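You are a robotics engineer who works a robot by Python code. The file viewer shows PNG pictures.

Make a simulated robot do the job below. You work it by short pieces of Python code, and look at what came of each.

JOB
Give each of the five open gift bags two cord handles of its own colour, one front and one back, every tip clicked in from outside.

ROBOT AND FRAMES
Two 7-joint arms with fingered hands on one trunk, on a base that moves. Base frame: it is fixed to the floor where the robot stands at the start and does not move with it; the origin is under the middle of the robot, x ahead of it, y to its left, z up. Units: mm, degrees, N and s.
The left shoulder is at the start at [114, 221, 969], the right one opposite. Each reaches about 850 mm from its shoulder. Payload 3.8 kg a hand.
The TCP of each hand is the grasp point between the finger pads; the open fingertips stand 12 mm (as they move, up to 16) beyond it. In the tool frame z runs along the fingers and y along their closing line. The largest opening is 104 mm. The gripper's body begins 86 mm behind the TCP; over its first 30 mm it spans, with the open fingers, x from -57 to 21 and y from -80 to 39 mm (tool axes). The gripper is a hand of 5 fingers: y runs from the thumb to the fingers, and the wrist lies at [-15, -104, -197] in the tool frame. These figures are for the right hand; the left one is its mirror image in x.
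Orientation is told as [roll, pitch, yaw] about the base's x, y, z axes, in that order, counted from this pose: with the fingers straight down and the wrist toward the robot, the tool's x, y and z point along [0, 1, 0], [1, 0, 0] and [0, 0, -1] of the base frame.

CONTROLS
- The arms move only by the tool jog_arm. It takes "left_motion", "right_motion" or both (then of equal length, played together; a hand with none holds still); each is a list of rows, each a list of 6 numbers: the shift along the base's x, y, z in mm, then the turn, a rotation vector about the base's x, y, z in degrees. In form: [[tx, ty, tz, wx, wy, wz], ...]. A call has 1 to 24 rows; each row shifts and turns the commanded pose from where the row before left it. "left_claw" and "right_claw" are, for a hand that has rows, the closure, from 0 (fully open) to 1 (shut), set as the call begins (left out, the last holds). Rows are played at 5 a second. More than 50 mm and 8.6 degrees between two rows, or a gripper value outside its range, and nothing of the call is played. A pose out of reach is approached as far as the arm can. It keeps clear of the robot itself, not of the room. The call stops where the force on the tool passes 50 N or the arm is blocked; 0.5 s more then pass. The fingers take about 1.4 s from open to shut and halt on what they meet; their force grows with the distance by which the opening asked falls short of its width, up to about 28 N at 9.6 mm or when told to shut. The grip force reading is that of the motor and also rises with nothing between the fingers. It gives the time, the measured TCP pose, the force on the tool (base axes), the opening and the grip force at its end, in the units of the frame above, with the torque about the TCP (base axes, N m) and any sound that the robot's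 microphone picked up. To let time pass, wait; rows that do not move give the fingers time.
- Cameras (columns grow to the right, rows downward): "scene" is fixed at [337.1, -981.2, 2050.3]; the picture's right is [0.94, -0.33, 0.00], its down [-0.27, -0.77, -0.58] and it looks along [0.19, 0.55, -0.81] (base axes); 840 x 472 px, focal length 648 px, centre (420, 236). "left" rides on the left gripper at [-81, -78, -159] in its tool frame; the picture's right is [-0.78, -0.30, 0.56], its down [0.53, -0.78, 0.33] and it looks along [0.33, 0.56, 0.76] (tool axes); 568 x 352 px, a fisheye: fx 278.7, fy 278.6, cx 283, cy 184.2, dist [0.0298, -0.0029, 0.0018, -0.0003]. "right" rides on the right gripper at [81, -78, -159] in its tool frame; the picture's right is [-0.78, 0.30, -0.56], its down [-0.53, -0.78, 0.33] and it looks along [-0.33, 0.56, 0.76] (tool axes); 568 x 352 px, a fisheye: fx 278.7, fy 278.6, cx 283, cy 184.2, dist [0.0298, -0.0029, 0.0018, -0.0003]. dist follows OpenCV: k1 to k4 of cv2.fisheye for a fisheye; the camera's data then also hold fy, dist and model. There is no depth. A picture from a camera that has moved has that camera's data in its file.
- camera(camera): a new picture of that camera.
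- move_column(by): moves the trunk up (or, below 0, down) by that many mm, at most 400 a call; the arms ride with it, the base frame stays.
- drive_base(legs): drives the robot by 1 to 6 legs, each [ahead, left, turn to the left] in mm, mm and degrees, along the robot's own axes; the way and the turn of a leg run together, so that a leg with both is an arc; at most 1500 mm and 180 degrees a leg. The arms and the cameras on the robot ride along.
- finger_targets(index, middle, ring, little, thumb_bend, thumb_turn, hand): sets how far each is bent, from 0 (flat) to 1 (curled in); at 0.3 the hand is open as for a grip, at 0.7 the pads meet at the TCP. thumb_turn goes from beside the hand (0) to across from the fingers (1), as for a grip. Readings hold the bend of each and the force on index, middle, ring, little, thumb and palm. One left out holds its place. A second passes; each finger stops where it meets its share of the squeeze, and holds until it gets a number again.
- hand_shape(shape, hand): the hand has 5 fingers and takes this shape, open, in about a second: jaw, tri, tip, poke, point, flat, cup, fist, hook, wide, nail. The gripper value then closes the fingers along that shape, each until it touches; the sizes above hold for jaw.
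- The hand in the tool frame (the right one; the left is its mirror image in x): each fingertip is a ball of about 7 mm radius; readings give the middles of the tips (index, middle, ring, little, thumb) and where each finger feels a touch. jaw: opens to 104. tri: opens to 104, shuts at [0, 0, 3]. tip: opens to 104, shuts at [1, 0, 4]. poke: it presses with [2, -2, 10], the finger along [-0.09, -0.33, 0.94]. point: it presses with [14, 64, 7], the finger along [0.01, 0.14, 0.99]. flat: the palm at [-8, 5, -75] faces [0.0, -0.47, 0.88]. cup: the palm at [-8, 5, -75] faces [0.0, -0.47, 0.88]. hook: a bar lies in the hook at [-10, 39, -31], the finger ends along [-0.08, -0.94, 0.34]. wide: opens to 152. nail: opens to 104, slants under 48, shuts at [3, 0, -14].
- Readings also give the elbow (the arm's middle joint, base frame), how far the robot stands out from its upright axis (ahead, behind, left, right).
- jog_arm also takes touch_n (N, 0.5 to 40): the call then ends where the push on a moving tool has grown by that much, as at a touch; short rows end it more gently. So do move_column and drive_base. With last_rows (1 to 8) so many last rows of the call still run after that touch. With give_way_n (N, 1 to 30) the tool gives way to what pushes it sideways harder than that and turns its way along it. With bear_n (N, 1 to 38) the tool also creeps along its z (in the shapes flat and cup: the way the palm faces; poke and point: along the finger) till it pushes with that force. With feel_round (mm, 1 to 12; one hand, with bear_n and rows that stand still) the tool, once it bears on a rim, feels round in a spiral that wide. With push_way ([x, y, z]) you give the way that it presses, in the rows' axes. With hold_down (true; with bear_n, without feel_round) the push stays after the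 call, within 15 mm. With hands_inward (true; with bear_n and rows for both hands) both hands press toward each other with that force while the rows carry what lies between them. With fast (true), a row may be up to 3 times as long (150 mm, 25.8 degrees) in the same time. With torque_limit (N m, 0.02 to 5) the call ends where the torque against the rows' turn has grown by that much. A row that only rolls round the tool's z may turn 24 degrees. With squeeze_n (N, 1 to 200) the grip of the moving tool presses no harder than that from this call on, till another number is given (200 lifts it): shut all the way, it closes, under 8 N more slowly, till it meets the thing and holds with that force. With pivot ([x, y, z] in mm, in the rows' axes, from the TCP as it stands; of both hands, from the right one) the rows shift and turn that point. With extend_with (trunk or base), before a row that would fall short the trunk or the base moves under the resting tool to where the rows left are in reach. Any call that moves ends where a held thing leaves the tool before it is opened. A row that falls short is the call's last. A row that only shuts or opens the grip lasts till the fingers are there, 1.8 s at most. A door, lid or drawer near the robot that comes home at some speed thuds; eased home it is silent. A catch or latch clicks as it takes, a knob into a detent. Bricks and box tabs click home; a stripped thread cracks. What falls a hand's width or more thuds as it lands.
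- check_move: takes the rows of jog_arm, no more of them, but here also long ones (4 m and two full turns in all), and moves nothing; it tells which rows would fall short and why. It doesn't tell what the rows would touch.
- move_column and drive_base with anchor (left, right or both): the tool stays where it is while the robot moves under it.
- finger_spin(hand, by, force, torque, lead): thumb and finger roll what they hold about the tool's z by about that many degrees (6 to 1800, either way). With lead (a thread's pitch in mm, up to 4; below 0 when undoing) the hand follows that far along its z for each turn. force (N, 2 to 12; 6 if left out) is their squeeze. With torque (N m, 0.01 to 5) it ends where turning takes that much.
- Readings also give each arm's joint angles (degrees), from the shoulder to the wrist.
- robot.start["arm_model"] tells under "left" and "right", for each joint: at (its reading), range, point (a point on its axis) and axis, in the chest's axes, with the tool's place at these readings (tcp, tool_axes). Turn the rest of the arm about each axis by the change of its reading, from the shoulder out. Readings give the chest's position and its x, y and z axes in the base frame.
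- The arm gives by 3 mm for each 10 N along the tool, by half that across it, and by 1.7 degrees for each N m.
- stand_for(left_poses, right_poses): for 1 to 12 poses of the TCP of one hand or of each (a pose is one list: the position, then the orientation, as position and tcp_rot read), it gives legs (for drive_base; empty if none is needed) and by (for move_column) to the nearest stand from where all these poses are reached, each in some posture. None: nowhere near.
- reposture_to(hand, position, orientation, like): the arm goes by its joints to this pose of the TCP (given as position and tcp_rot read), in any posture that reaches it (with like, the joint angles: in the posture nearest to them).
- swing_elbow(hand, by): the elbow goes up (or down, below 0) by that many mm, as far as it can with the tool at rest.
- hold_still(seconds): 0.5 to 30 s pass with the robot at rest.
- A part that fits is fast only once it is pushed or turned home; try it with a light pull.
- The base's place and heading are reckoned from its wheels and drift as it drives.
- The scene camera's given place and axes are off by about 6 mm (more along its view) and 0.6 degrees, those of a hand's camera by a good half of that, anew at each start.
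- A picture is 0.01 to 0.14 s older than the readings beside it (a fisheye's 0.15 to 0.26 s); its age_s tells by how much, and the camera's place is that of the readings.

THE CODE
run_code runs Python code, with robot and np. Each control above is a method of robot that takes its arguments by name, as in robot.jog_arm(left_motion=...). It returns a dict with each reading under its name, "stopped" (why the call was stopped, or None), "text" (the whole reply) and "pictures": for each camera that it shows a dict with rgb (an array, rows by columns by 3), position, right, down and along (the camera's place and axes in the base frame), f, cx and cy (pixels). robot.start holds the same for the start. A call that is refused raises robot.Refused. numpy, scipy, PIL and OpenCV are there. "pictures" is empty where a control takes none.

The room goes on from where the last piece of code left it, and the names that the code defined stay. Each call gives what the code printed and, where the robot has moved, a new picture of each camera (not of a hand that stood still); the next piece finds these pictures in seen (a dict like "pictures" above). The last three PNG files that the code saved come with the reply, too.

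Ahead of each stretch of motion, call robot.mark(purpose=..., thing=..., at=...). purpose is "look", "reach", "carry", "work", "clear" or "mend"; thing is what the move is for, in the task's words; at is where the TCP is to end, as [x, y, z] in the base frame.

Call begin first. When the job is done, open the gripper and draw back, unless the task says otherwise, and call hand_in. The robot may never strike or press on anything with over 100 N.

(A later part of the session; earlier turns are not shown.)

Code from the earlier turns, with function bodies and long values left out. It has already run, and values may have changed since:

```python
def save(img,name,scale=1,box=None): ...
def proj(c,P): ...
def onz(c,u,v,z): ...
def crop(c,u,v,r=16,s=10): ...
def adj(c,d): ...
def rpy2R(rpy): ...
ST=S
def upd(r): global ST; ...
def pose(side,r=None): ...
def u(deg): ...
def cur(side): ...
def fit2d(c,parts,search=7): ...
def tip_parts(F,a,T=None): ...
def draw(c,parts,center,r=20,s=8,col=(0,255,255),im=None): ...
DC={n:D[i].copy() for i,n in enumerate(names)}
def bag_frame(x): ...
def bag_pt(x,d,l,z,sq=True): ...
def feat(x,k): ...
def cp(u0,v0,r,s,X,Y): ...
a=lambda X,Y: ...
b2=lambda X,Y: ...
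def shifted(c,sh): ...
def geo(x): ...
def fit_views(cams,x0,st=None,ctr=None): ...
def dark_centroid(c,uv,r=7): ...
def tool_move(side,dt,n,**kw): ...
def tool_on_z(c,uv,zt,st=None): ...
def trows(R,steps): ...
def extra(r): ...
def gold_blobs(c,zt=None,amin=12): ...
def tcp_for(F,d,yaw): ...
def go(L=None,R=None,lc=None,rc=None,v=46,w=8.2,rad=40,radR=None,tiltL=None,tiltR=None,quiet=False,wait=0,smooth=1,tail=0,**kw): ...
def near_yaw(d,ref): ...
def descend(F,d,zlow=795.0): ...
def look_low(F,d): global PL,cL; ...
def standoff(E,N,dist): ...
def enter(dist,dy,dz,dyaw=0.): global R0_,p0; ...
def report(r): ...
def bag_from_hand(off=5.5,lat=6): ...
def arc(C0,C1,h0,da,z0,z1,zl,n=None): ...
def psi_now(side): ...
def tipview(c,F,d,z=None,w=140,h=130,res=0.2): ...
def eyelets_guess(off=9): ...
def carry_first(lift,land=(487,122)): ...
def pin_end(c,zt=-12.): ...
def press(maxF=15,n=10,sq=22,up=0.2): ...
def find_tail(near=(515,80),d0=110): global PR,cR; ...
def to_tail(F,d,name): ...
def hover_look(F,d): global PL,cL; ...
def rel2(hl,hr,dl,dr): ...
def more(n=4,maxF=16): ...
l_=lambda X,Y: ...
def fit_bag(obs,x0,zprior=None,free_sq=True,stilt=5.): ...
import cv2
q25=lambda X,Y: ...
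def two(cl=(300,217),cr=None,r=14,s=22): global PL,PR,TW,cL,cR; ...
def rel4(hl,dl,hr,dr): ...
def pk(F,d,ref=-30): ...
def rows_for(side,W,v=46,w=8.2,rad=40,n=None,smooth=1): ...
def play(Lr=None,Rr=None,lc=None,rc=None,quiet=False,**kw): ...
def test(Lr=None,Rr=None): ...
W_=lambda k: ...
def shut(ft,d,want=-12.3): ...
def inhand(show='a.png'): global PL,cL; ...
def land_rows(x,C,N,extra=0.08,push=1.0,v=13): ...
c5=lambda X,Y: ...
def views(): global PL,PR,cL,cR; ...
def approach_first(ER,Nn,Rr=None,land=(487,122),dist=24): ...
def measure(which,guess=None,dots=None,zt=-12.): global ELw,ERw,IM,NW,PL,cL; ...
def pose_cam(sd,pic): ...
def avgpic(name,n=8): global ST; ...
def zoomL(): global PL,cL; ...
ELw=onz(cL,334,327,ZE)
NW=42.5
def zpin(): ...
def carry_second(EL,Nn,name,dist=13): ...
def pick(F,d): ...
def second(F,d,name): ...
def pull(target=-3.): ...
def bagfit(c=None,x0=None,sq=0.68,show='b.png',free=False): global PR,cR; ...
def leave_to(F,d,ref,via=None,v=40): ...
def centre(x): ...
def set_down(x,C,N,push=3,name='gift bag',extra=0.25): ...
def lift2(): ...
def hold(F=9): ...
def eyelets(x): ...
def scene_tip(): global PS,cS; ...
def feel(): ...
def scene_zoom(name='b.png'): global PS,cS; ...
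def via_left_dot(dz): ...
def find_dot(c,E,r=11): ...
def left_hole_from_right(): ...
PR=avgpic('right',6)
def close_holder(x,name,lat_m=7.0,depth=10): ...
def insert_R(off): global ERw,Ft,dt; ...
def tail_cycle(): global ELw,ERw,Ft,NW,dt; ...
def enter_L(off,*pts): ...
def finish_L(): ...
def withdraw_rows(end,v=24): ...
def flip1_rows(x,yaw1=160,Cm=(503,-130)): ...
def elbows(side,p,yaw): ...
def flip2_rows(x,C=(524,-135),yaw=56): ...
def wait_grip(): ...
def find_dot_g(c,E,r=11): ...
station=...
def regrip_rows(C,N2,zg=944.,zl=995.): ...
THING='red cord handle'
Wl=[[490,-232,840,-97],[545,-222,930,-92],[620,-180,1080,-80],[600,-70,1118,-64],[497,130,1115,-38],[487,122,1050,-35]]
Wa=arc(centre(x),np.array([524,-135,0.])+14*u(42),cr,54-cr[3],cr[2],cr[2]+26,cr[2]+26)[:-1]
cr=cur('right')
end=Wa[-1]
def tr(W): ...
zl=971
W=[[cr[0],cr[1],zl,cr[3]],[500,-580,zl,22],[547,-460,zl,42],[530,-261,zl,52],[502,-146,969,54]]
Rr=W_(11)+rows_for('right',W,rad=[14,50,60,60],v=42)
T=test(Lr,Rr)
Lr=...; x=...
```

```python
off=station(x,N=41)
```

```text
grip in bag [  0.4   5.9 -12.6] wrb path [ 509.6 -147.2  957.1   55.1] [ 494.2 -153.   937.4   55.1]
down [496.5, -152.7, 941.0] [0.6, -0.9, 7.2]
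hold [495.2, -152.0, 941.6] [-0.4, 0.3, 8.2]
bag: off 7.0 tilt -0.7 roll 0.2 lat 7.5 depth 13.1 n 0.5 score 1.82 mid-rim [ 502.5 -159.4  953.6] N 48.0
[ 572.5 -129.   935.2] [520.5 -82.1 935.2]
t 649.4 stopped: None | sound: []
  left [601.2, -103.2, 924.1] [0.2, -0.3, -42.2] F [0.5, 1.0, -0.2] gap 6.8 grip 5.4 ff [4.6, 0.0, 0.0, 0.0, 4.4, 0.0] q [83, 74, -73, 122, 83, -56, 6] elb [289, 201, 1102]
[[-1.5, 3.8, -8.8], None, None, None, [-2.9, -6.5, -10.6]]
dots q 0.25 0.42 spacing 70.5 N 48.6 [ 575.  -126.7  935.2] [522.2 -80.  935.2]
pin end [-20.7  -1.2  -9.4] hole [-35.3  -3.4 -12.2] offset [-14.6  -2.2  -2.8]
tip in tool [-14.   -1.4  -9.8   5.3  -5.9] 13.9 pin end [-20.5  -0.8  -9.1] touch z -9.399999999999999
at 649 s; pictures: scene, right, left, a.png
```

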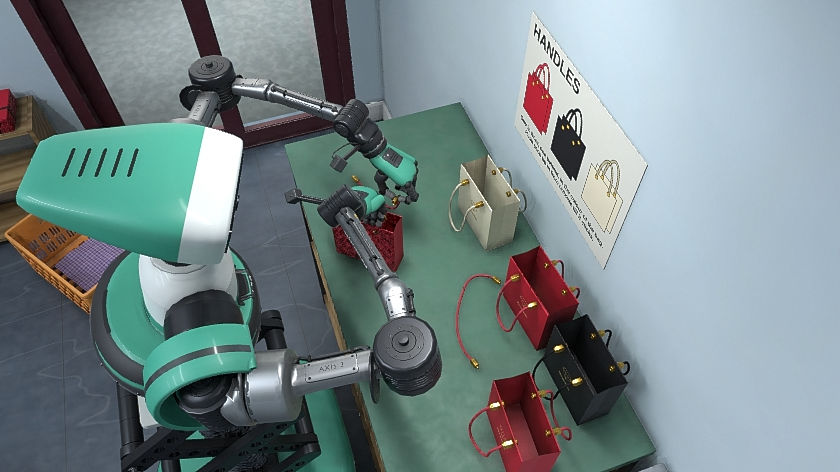

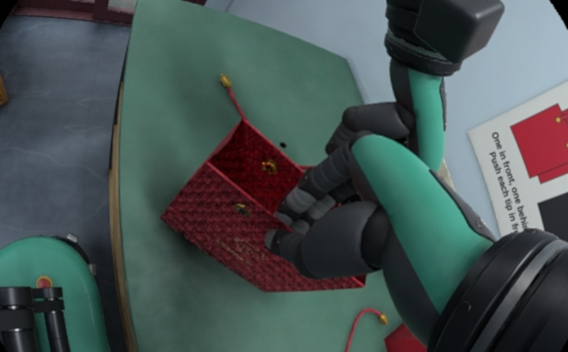

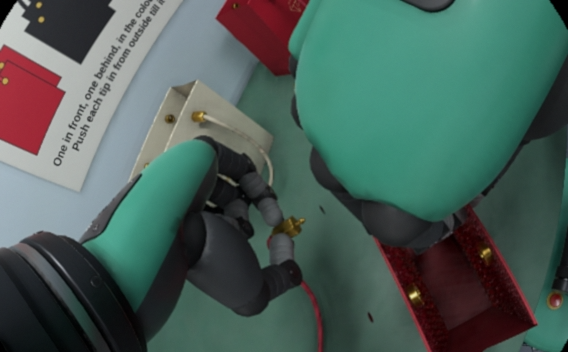

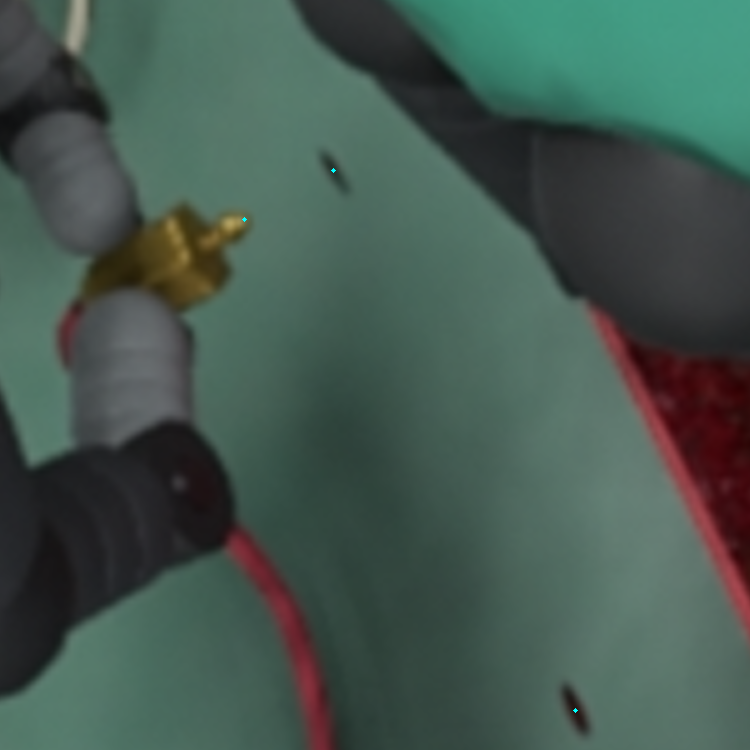

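```python
ZE=936.2; off=measure('R',(ERw,ELw,NW),zt=-9.3); ZE=935.2
print(insert_R(off))
```

```text
dots q 0.25 0.42 spacing 70.0 N 48.6 [ 574.4 -126.5  936.2] [522.  -80.2 936.2]
pin end [-20.8  -1.2  -9.3] hole [-35.6  -4.  -13.2] offset [-14.8  -2.8  -3.9]
aim [-14.8  -2.9  -3.5]
moved [-15.4  -5.4  -3.5] F [ 0.2  0.7 -0.4] gap 6.8 ff 5.4 4.3 tips [-4.6, 9.1, -13.7] [-2.4, -13.2, -15.7] H [494.6, -152.5, 940.2] [-0.1, -0.1, 7.9] heard None | stopped in row 7 (left
moved [-28.8   0.2  -5.3] F [ 6.5  1.7 -0.3] gap 4.2 ff 21.4 19.2 tips [-3.4, 9.5, -12.4] [-1.4, -11.4, -14.9] H [493.5, -151.7, 939.6] [-6.2, -3.2, 8.1] heard None | stopped in row 3 (left
5.6 the left tool went since the first touch: [-2.2, -8.0, 0.0]
no snap
False
at 657 s; pictures: scene, right, left, a.png
```

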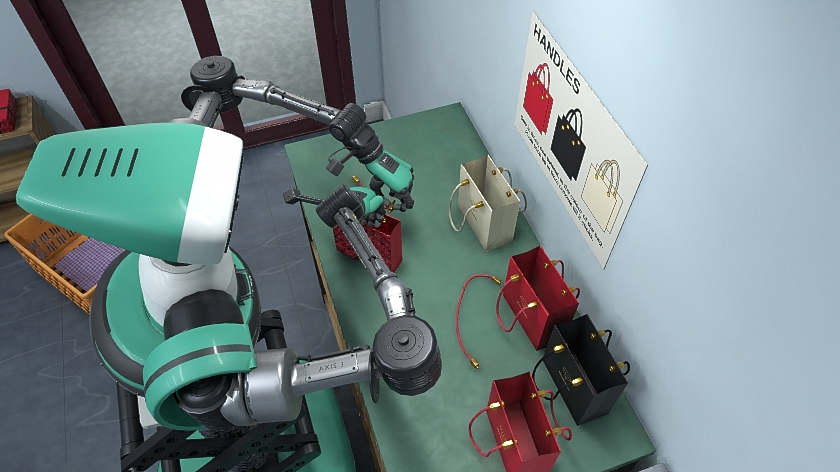

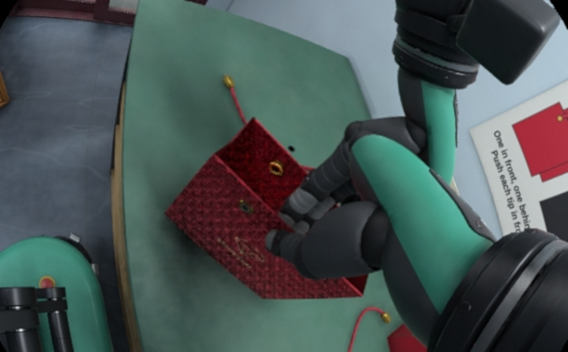

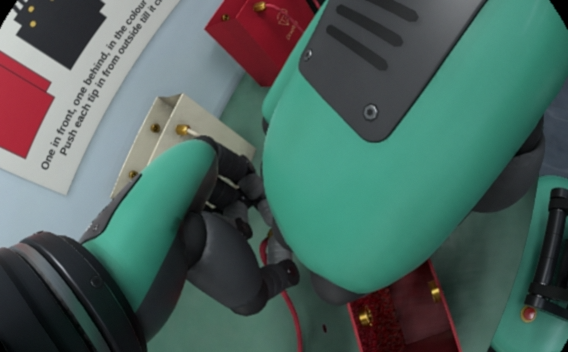

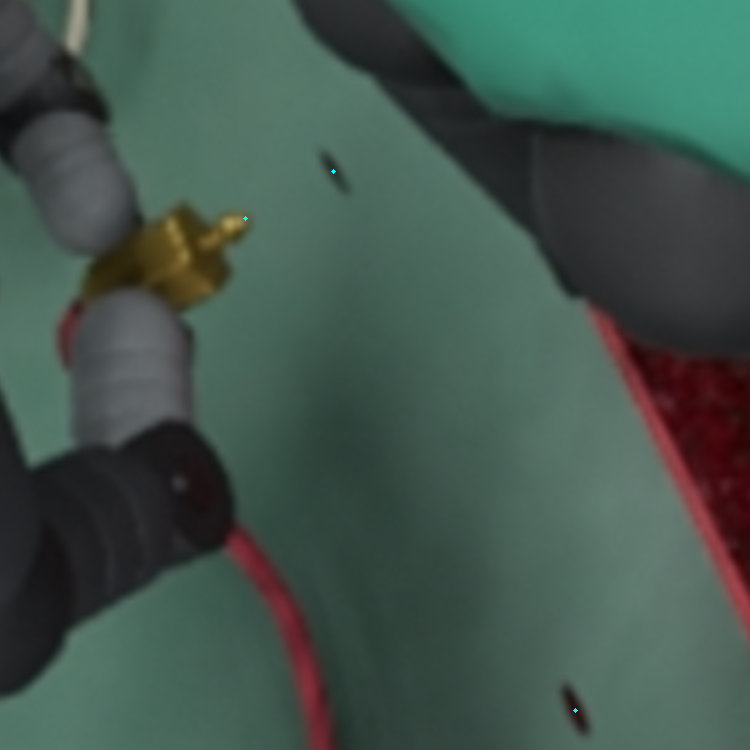

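```python
print(ST['stopped']); print(extra(ST))
PL=avgpic('left',4); cL=adj(PL,DC['left']); PS=avgpic('scene',12); cS=adj(PS,DC['scene'])
p,R=pose('left'); uv=proj(cS,p+R@np.array([-18,-1,-10.])); print(uv)
save(np.hstack([crop(PS,*np.round(uv).astype(int),20,16),crop(PL,290,240,40,8)]),'a.png')
x=bagfit(show=None); G2=eyelets(x); print(np.round(G2[0],1),np.round(G2[1],1),G2[2]); dl,ql=find_dot(cL,G2[1]); E2=onz(cL,*dl,936); print(dl,ql,E2, 'pin end world',p+R@np.array([-20.6,-1,-9.3]))
```

```text
stopped in row 3 (left hand): it sank and bears again, or is held from two sides; the commanded pose is now the measured one
['the left tool went since the first touch: [-2.2, -8.0, 0.0]', 'stopped in row 3 (left hand): it sank and bears again, or is held from two sides; the commanded pose is now the measured one']
[388.21606347 210.76836579]
bag: off 12.7 tilt 0.1 roll 0.7 lat 6.3 depth 13.9 n 0.7 score 1.88 mid-rim [ 497.  -157.9  953.8] N 42.4
[ 569.6 -134.4  935.2] [522.4 -82.7 935.2] 42.43533625706248
[324.22280138 328.17383972] 0.41852545738220215 [526.090468   -81.89614483 936.        ] pin end world [ 568.17347443 -137.81072223  939.01618727]
at 657 s; pictures: a.png
```

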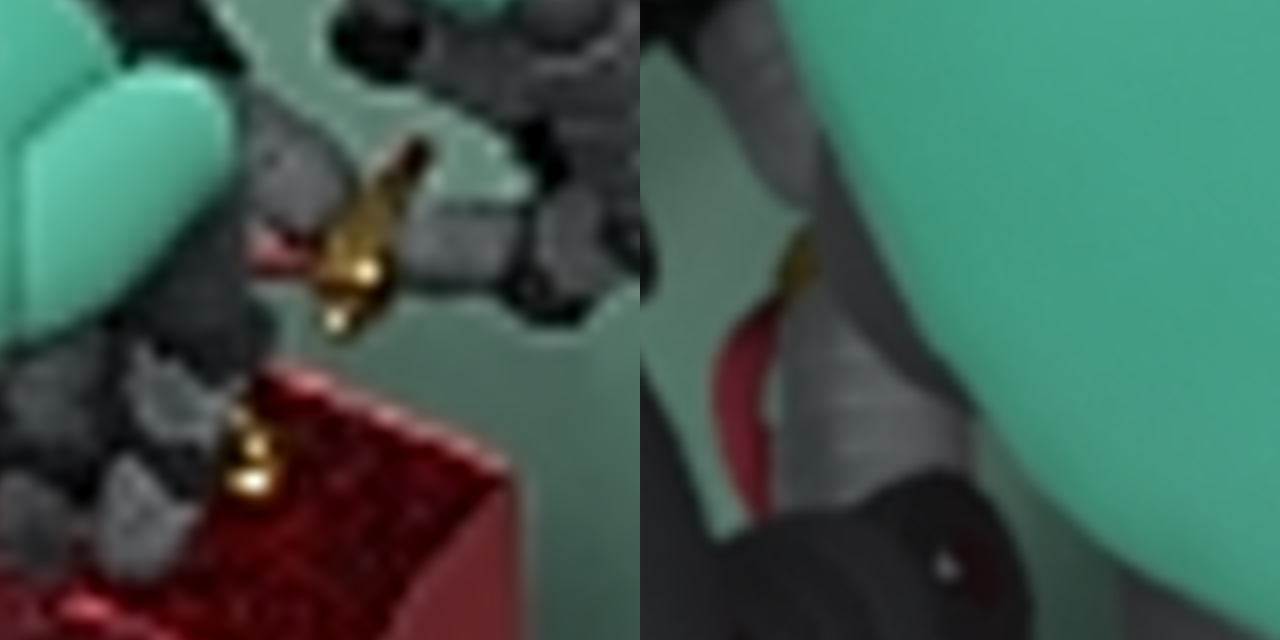

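```python
Eh=np.array([573.3,-133.5,935.7]); ce=np.round(uv).astype(int)
F_,a_=geo([-14,-1.4,-9.8,5.3,-5.9]); Fw=p+R@F_; aw=R@a_
print('rigid face',Fw.round(1),'end',(Fw+6.6*aw).round(1))
r_=fit2d(cS,tip_parts(Fw,aw),4); print('shift px',r_)
PS=avgpic('scene',30); cS=adj(PS,DC['scene'])
im=draw(cS,tip_parts(Fw,aw),ce,10,32).copy(); im0=crop(PS,*ce,10,32).copy()
for P,col in((Eh,(255,255,255)),(Eh-4.4*u(42.4),(255,0,255))):
    q=np.round((proj(cS,P)-ce+10)*32).astype(int).tolist(); cv2.circle(im,tuple(q),4,col,-1); cv2.circle(im0,tuple(q),3,col,-1)
save(np.hstack([im0,im]),'a.png'); print(ST['left_touch'],ST['left_wrist_force'],ST['left_ft_torque'])
```

```text
rigid face [ 572.2 -132.6  939.1] end [ 568.4 -137.9  938.8]
shift px (array([ 0.77986786, -0.22393954]), np.float32(0.92850256), np.float64(0.6271681899287956))
[[-2.2, 4.0, -9.9], None, None, None, [-1.3, -7.7, -8.2]] [6.1, 3.3, -1.2] [-0.02, 0.06, 0.02]
at 657 s; pictures: a.png
```

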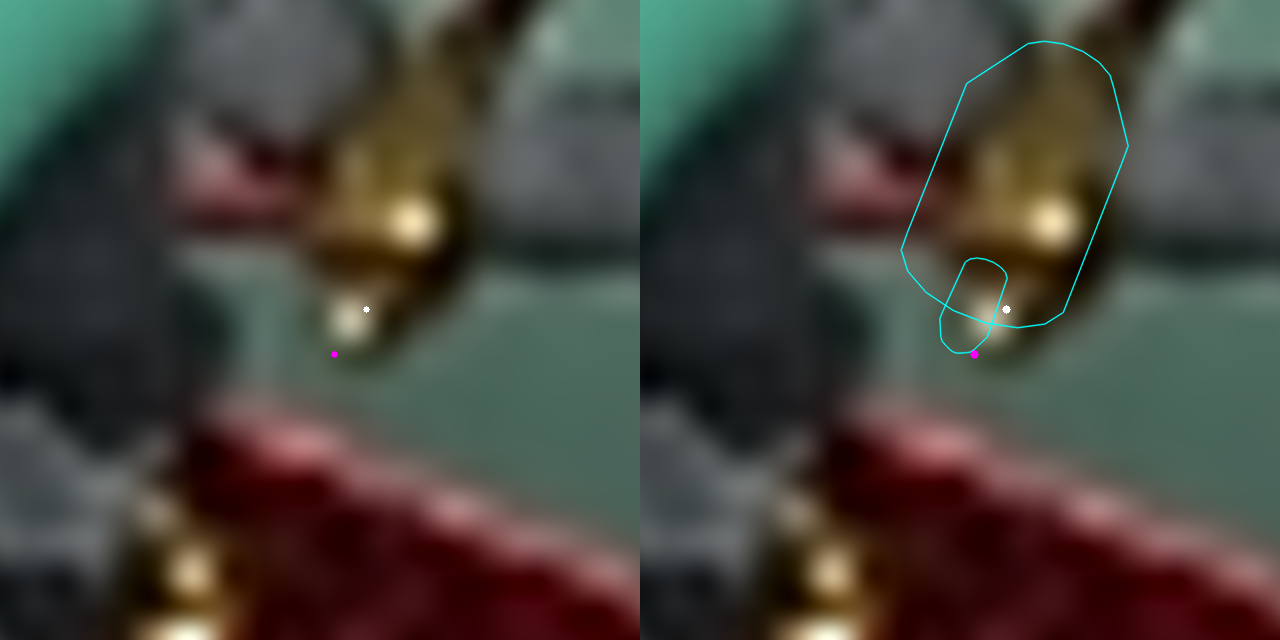

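```python
r=press(15,9,up=0.05)
if r.get('heard'):
    f=pull(-3.5); Ft,dt=find_tail(near=(520,80))
```

```text
moved [-32.9   1.1  -6.3] F [5.3 0.7 0.5] gap 4.0 ff 22.0 20.7 tips [-3.4, 9.5, -12.4] [-1.9, -12.2, -14.4] H [496.4, -154.2, 939.3] [-2.1, -4.6, 7.5] heard None | stopped in row 9 (left
at 659 s; pictures: scene
```

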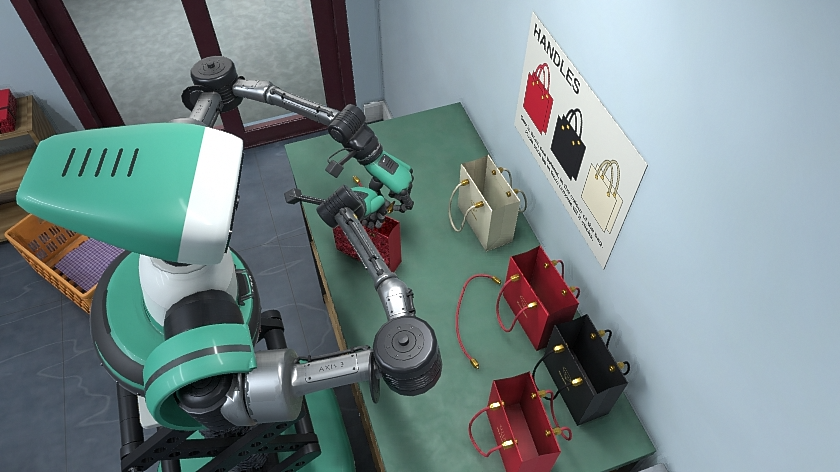

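```python
print(ST['stopped'])
def where():
    global PL,cL,PS,cS,x
    PL=avgpic('left',4); cL=adj(PL,DC['left']); PS=avgpic('scene',30); cS=adj(PS,DC['scene'])
    p,R=pose('left'); x=bagfit(show=None); G2=eyelets(x); dl,ql=find_dot(cL,G2[1]+[3,1,0]); E2=onz(cL,*dl,935.7); Eh=E2-69.9*u(G2[2]+90)
    F_,a_=geo([-14,-1.4,-9.8,5.3,-5.9]); Fw=p+R@F_; aw=R@a_; pe=Fw+6.6*aw
    print('left dot',dl.round(1),round(ql,2),E2.round(1),'by right cam',G2[1].round(1),'right hole',Eh.round(1),'pin end',pe.round(1),'hole-pin in tool',((Eh-pe)@R).round(1))
    ce=np.round(proj(cS,Fw)).astype(int); print(fit2d(cS,tip_parts(Fw,aw),4))
    im=draw(cS,tip_parts(Fw,aw),ce,10,24).copy(); im0=crop(PS,*ce,10,24).copy()
    for P,col in((Eh,(255,255,255)),(Eh-4.4*u(G2[2]),(255,0,255))):
        q=np.round((proj(cS,P)-ce+10)*24).astype(int).tolist(); cv2.circle(im,tuple(q),4,col,-1)
    save(np.hstack([im0,im,crop(PL,295,270,80,3)]),'a.png'); save(PR['rgb'],'b.png'); print(ST['left_touch'],ST['left_wrist_force'],ST['right_wrist_force'])
where()
```

```text
stopped in row 9 (left hand): the force on the tool changed by as much as was asked; the commanded pose now lies on the row's line, as far along as the tool got
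bag: off 14.4 tilt -0.5 roll 0.7 lat 1.2 depth 13.4 n 3.5 score 1.74 mid-rim [ 492.7 -156.4  952.2] N 40.2
left dot [319.7 329.8] 0.43 [526.3 -84.8 935.7] by right cam [521.1 -82.3 935.2] right hole [ 571.4 -138.2  935.7] pin end [ 567.4 -142.3  936.4] hole-pin in tool [5.7 0.4 0.4]
(array([ 0.10834125, -1.45762849]), np.float32(0.92880064), np.float64(0.6491854967750537))
[[-2.0, 3.7, -8.7], None, None, None, [-1.5, -6.4, -9.3]] [4.1, 3.5, -0.5] [-2.1, -4.6, 7.5]
at 659 s; pictures: a.png, b.png
```

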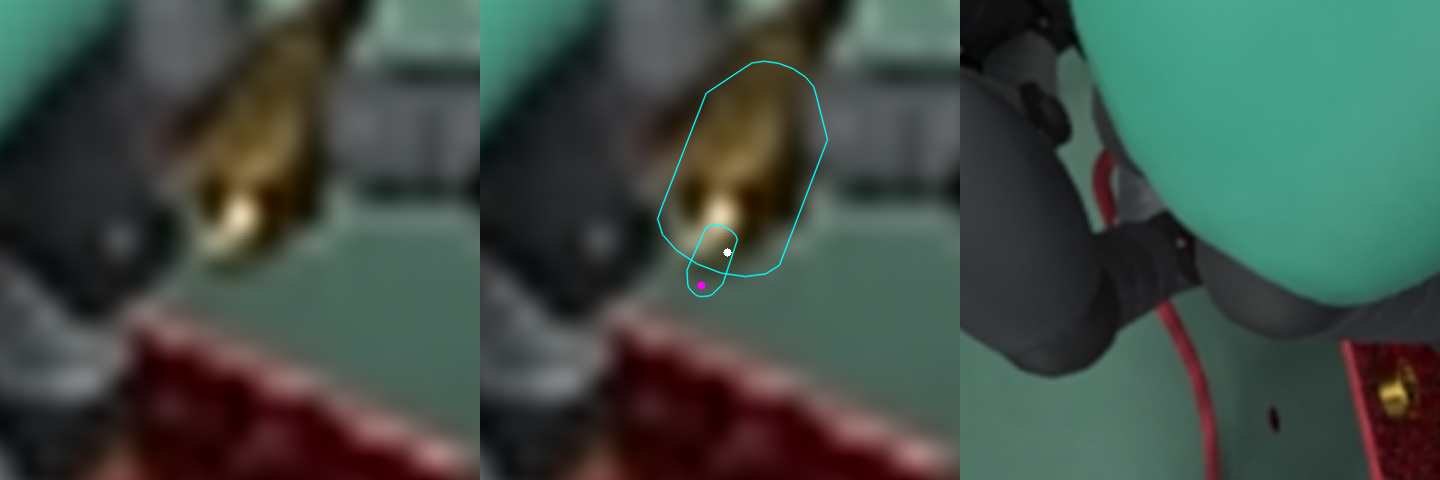

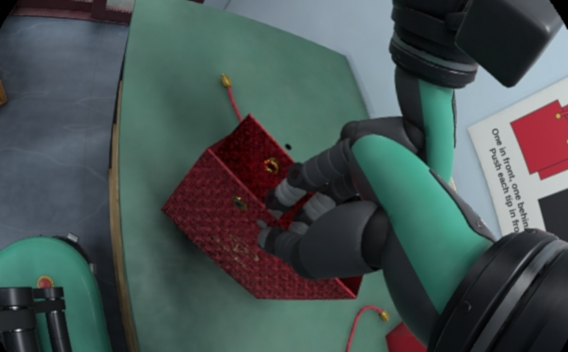

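```python
for k in ST:
    if k.startswith(('left_','right_')): print(k,ST[k])
save(crop(PS,*np.round(proj(cS,pose('left')[0])).astype(int)+[-12,8],36,14),'a.png'); save(PL['rgb'],'b.png',2)
```

```text
left_position [581.06, -127.66, 926.18]
left_tcp_rot [-3.12, 0.56, -40.97]
left_wrist_force [4.1, 3.5, -0.5]
left_ft_torque [-0.02, 0.05, -0.05]
left_finger_gap 4.0
left_grasp_force 21.6
left_shape nail
left_bend [0.75, 1.0, 1.0, 1.0, 0.5, 1.0]
left_finger forces [22.0, 0.1, 0.0, 0.0, 20.7, 0.1]
left_fingertips [[-3.4, 9.5, -12.4], [8.2, -2.9, -59.1], [25.2, -5.2, -65.1], [36.8, -5.2, -70.2], [-1.9, -12.2, -14.4]]
left_touch [[-2.0, 3.7, -8.7], None, None, None, [-1.5, -6.4, -9.3]]
left_joint angles [82.8, 72.7, -71.4, 125.2, 83.0, -58.5, 12.7]
left_elbow [290.3, 198.3, 1100.0]
right_position [494.57, -153.05, 938.9]
right_tcp_rot [-0.09, 0.02, 54.64]
right_wrist_force [-2.1, -4.6, 7.5]
right_still pressing with 9
right_ft_torque [-0.06, -0.07, -0.21]
right_finger_gap 0.0
right_grasp_force 26.0
right_shape jaw
right_bend [0.7, 0.72, 0.73, 0.71, 0.71, 0.99]
right_finger forces [24.5, 2.0, 6.0, 0.0, 31.1, 0.1]
right_fingertips [[12.2, 6.0, 3.3], [-11.1, 2.1, 0.4], [-27.2, -1.2, -1.9], [-43.2, 4.3, -12.2], [4.3, -6.1, 3.3]]
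right_touch [[14.3, 2.6, 3.3], [-10.1, -3.7, 0.6], [-31.1, -2.2, 0.5], None, [3.7, -2.3, 3.1]]
right_joint angles [107.2, 17.6, -93.8, 116.6, 67.0, -60.4, 52.7]
right_elbow [466.8, -576.3, 1158.5]
at 659 s; pictures: a.png, b.png
```

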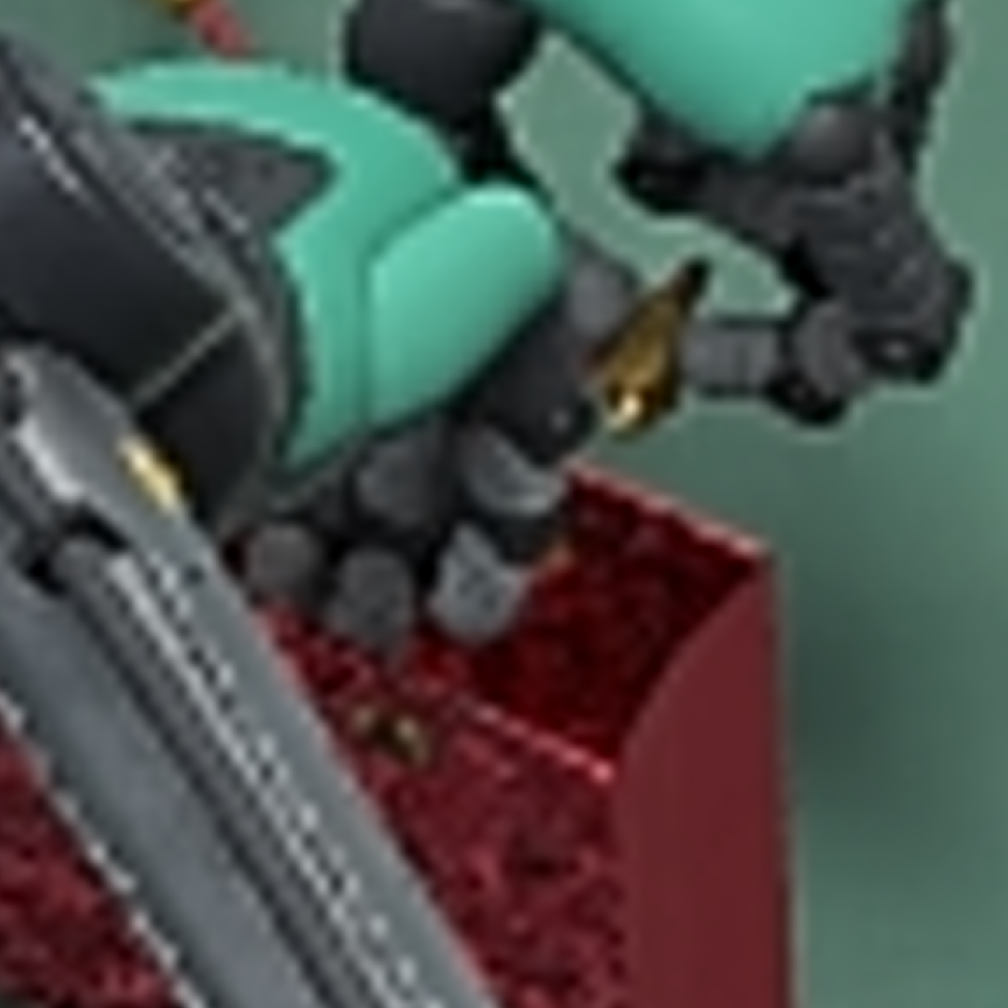

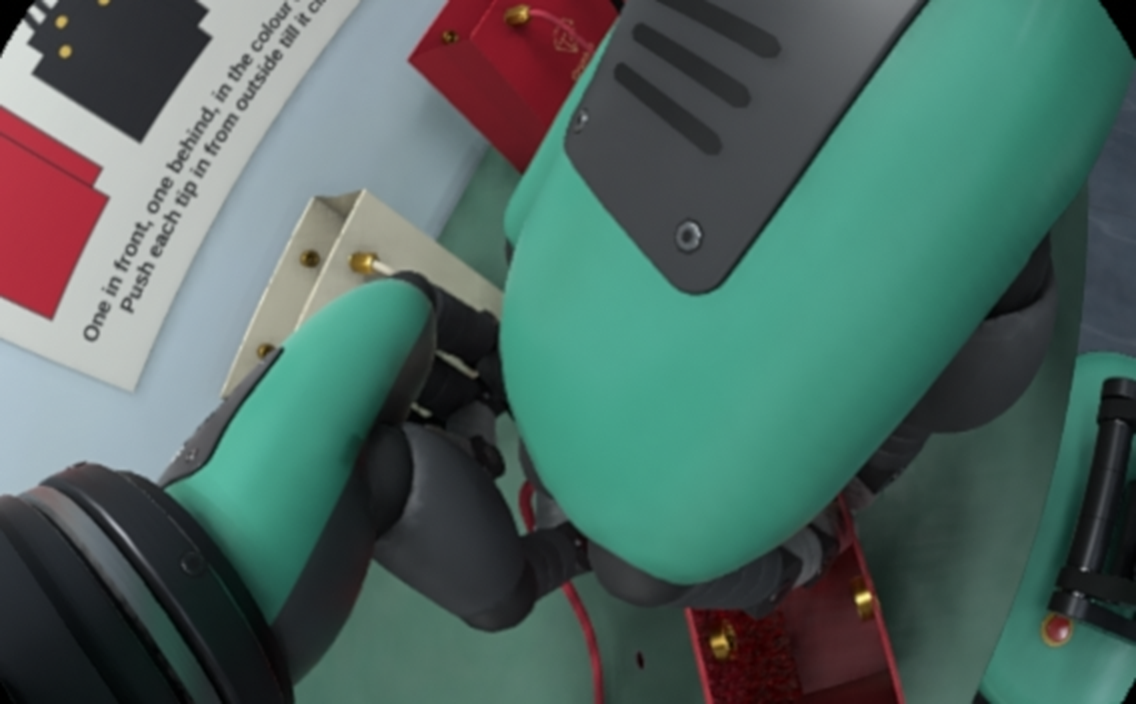

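```python
print([l for l in ST['text'].split('\n') if 'reach' in l or 'short' in l])
p,R=pose('left'); robot.mark(purpose='work',thing=THING,at=[float(a) for a in p+R@[8,0,0]])
f=pull(-3.5); print(f,ST['left_tcp_rot'],ST['right_fingertips']); where()
```

```text
[]
moved [-26.    0.3  -5.2] F [-1.8  1.2  2. ] gap 3.9 ff 21.9 20.9 tips [-4.8, 8.6, -13.3] [-2.8, -12.8, -13.7] H [495.6, -151.6, 938.0] [-0.6, 2.2, 8.6] heard None | 
-1.723775072566539 [-3.5, 0.4, -41.6] [[2.3, 8.3, 3.2], [-10.2, 4.4, 1.9], [-27.0, 0.6, -1.4], [-43.2, 4.3, -12.2], [1.6, -3.5, 1.5]]
bag: off 13.6 tilt 0.0 roll 0.9 lat 3.6 depth 13.2 n 0.6 score 1.85 mid-rim [ 497.1 -156.4  951.9] N 41.6
left dot [324.6 328. ] 0.4 [527.1 -79.8 935.7] by right cam [523.6 -81.6 935.2] right hole [ 573.5 -132.1  935.7] pin end [ 569.8 -135.4  937. ] hole-pin in tool [5.  0.6 1. ]
(array([ 0.56738325, -0.12495737]), np.float32(0.9345824), np.float64(0.6780821659809743))
[[-4.1, 4.0, -8.7], None, None, None, [-2.0, -6.4, -8.8]] [0.2, -3.0, -2.5] [-0.6, 2.2, 8.6]
at 661 s; pictures: scene, left, a.png, b.png
```

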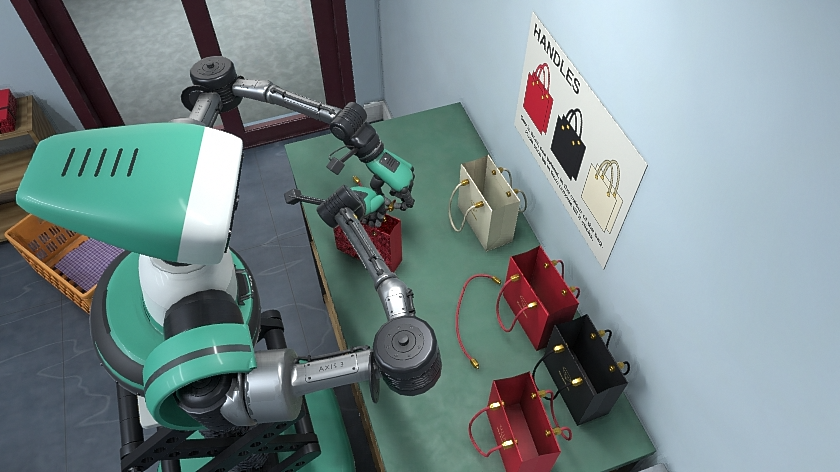

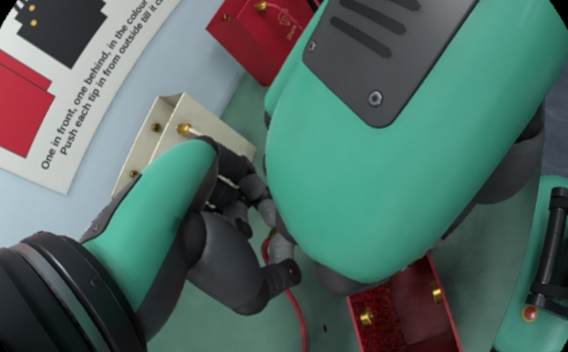

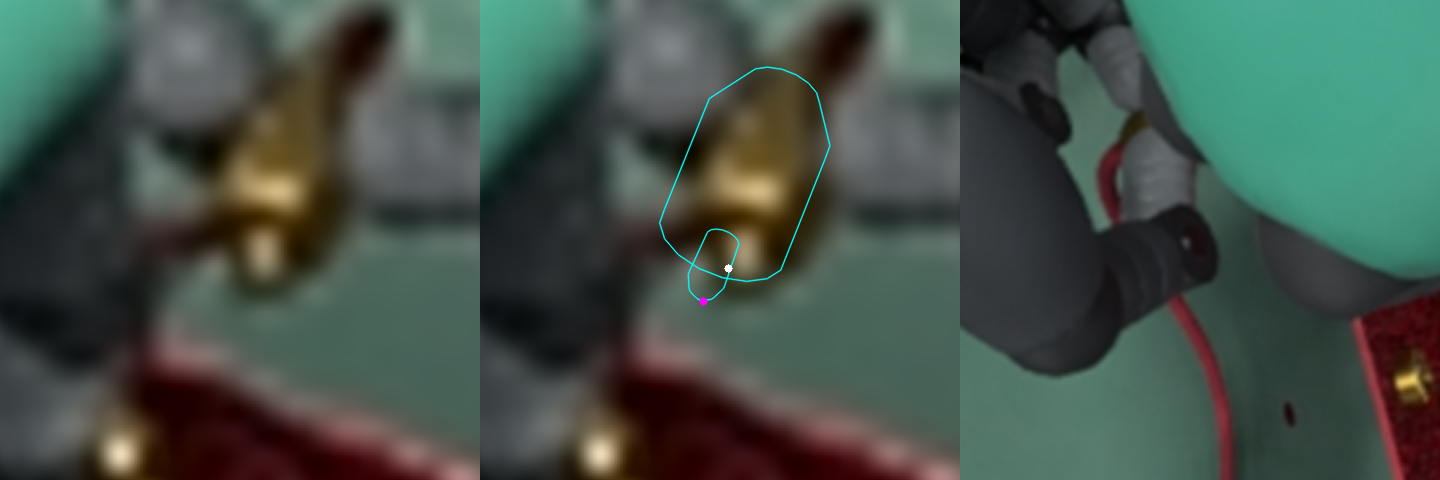

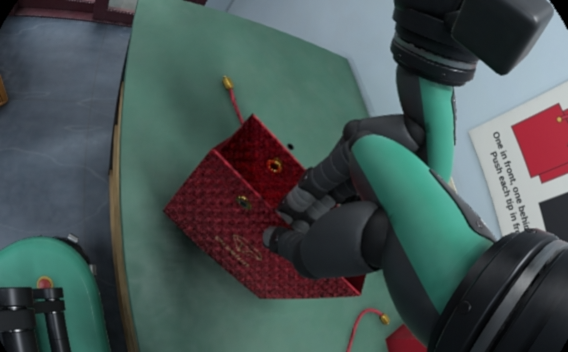

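```python
p,R=pose('left'); f=np.array(ST['left_mean force'])@R
r=upd(robot.jog_arm(left_motion=trows(R,[[2.5,f[1]/4,f[2]/4]]*2+[[0,0,0]]*2))); report(r); where()
```

```text
moved [-20.    0.7  -4.7] F [0.1 0.1 0.3] gap 3.9 ff 22.1 21.6 tips [-3.9, 7.7, -13.3] [-4.3, -12.1, -14.0] H [495.8, -151.7, 938.0] [-0.9, 1.3, 7.7] heard None | 
bag: off 13.3 tilt 0.1 roll 0.8 lat 3.8 depth 15.2 n 0.3 score 1.85 mid-rim [ 497.7 -156.4  953.9] N 41.9
left dot [334.  325.2] 0.38 [526.8 -80.4 935.7] by right cam [523.9 -81.4 935.2] right hole [ 573.5 -132.4  935.7] pin end [ 573.7 -131.9  938. ] hole-pin in tool [-0.3  0.2  2.3]
(array([0.51202888, 0.06832356]), np.float32(0.926901), np.float64(0.7300907388166753))
[[-4.3, 4.4, -9.0], None, None, None, [-2.7, -8.1, -8.9]] [-0.9, 0.5, 0.4] [-0.9, 1.3, 7.7]
at 662 s; pictures: scene, left, a.png, b.png
```

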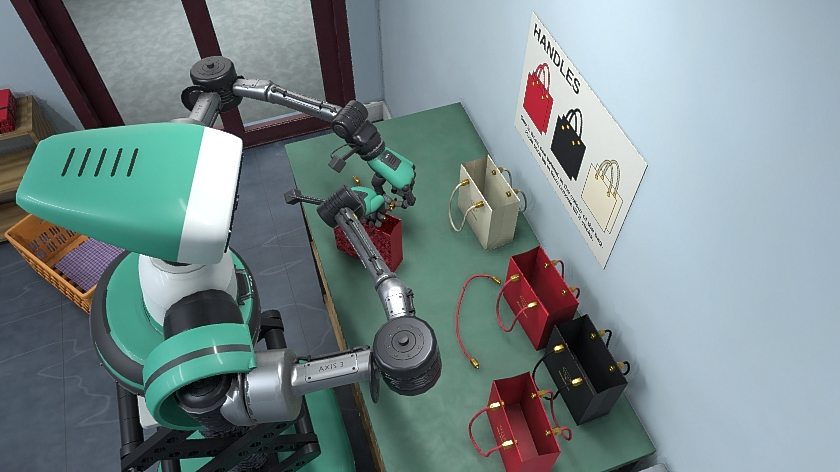

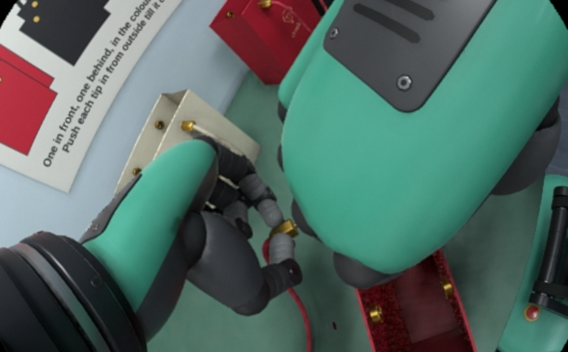

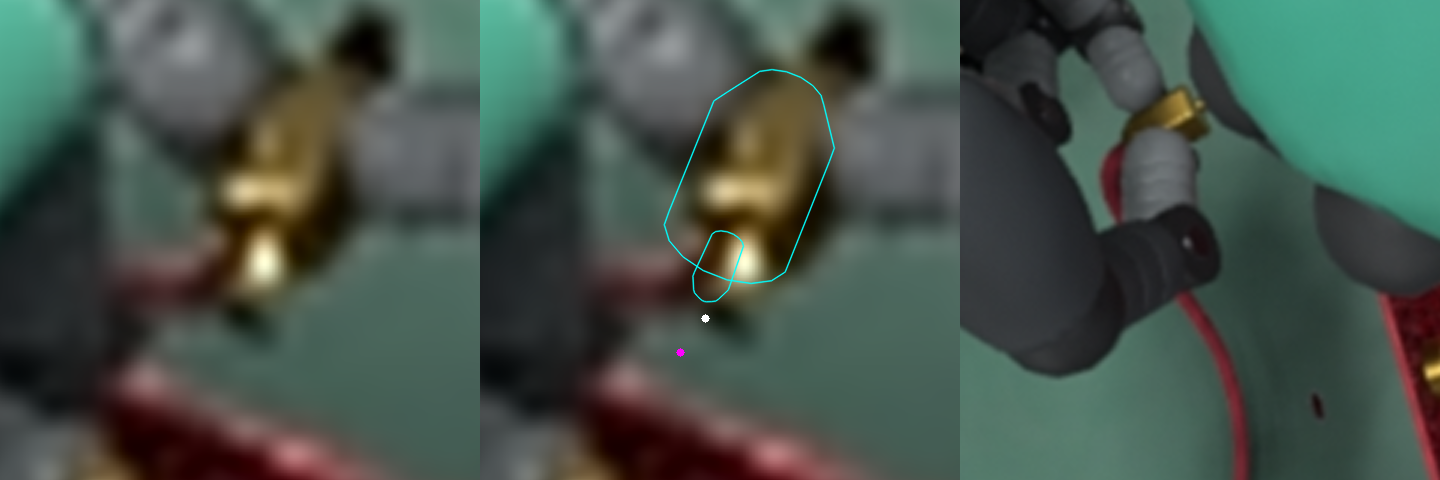

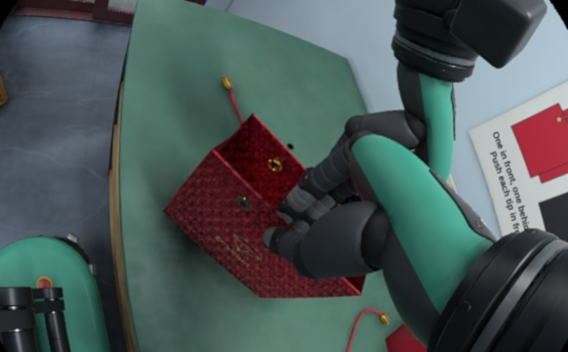

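```python
for x0 in ([-13,-1.4,-9.8,5,-5],[-12,-1,-10,-8,5],[-12,-1,-9,0,-15]):
    xb,parts,e=fit_views([cL,cS],x0); F_,a_=geo(xb); p,R=pose('left'); aw=R@a_
    print(np.round(xb,1),round(e,1),'end',(F_+6.6*a_).round(1),'axis az',np.degrees(np.arctan2(-aw[1],-aw[0])).round(1),'elev',np.degrees(np.arcsin(aw[2])).round(1))
ce=np.round(proj(cS,p+R@F_)).astype(int)
save(np.hstack([draw(cL,parts,np.array([288,229]),20,12),draw(cS,parts,ce,10,24)]),'a.png'); print(ST['left_tcp_rot'])
```

```text
[-10.4  -0.4  -7.9  10.   -5.4] 13.2 end [-16.8   0.7  -7.3] axis az 58.4 elev -1.9
[-9.9 -0.8 -9.   6.5  4.3] 13.2 end [-16.5  -0.1  -9.5] axis az 55.1 elev 7.8
[-10.8  -0.   -6.5  13.1 -19.5] 13.5 end [-16.9   1.4  -4.3] axis az 61.2 elev -16.1
[-3.59, 0.3, -41.52]
at 662 s; pictures: a.png
```

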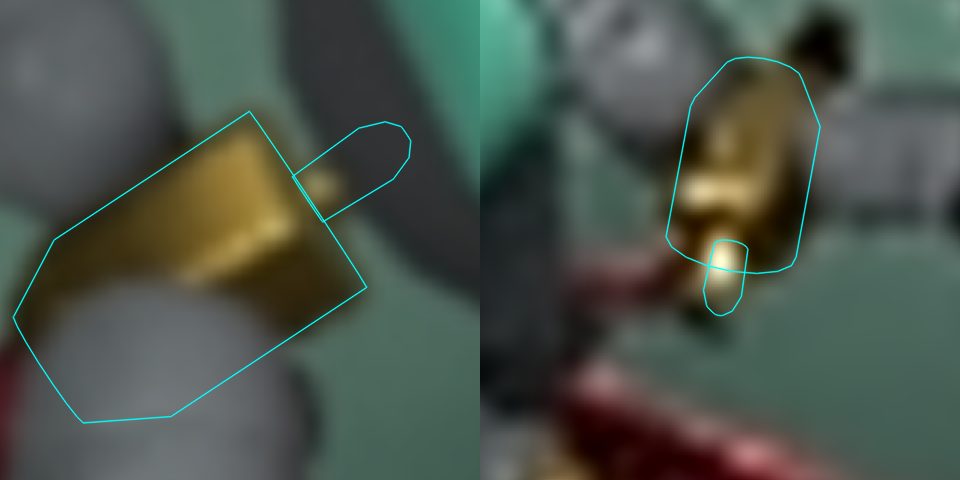

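```python
from scipy.spatial.transform import Rotation as Rot
p,R=pose('left'); Rt=rpy2R([0,0,-50.5]); Eh=np.array([574.5,-133,935.7]); pe_t=np.array([-16.7,0.3,-8.4])
pt=Eh+12*u(42)-Rt@pe_t; w=np.degrees(Rot.from_matrix(Rt@R.T).as_rotvec()); dp=pt-p; print(dp.round(1),w.round(1))
robot.mark(purpose='mend',thing=THING,at=[float(a) for a in pt])
rows=[[*(dp*a),*(w*b)] for a,b in((0.4,0.25),(0.4,0.4),(0.2,0.35))]
r=play(Lr=rows); x=bagfit(show=None); G_=eyelets(x); off=measure('R',(G_[0]+[3,1,0],G_[1]+[3,1,0],G_[2]),zt=-8.6)
PS=avgpic('scene',30); cS=adj(PS,DC['scene'])
for x0 in ([-11,-1,-9,5,-5],[-10,-1,-9,8,5]):
    xb,parts,e=fit_views([cL,cS],x0); F_,a_=geo(xb); p,R=pose('left'); aw=R@a_
    print(np.round(xb,1),round(e,1),'end',(F_+6.6*a_).round(1),'axis az',np.degrees(np.arctan2(-aw[1],-aw[0])).round(1),'elev',np.degrees(np.arcsin(aw[2])).round(1))
ce=np.round(proj(cS,p+R@(F_+8*a_))).astype(int); im=draw(cS,parts,ce,12,20).copy(); cv2.circle(im,tuple(np.round((proj(cS,ERw)-ce+12)*20).astype(int).tolist()),3,(255,255,255),-1)
save(np.hstack([draw(cL,parts,np.array([298,224]),24,10),im]),'b.png')
```

```text
[ 8.7  3.3 -0.3] [ 2.3 -2.8 -9. ]
t 662.9 stopped: None | sound: []
  left [596.9, -115.5, 927.9] [0.3, 0.3, -50.5] F [0.6, 0.3, 0.2] gap 3.9 grip 21.9 ff [22.0, 0.0, 0.1, 0.1, 21.7, 0.0] q [82, 71, -70, 120, 88, -59, -3] elb [300, 196, 1097]
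bag: off 13.0 tilt -0.5 roll 0.9 lat 3.2 depth 15.0 n 1.5 score 1.83 mid-rim [ 498.  -155.9  953.4] N 41.8
dots q 0.29 0.34 spacing 70.0 N 41.4 [ 574.5 -132.4  935.2] [528.3 -79.9 935.2]
pin end [-18.7  -1.5  -8.6] hole [-29.2  -0.9  -7.6] offset [-10.5   0.6   1. ]
[-11.5  -1.1  -7.8  11.4 -19.5] 17.4 end [-17.6   0.1  -5.6] axis az 50.9 elev -19.8
[-11.4  -1.   -7.7  11.8 -19.4] 17.4 end [-17.5   0.2  -5.5] axis az 51.3 elev -19.7
at 663 s; pictures: scene, left, a.png, b.png
```

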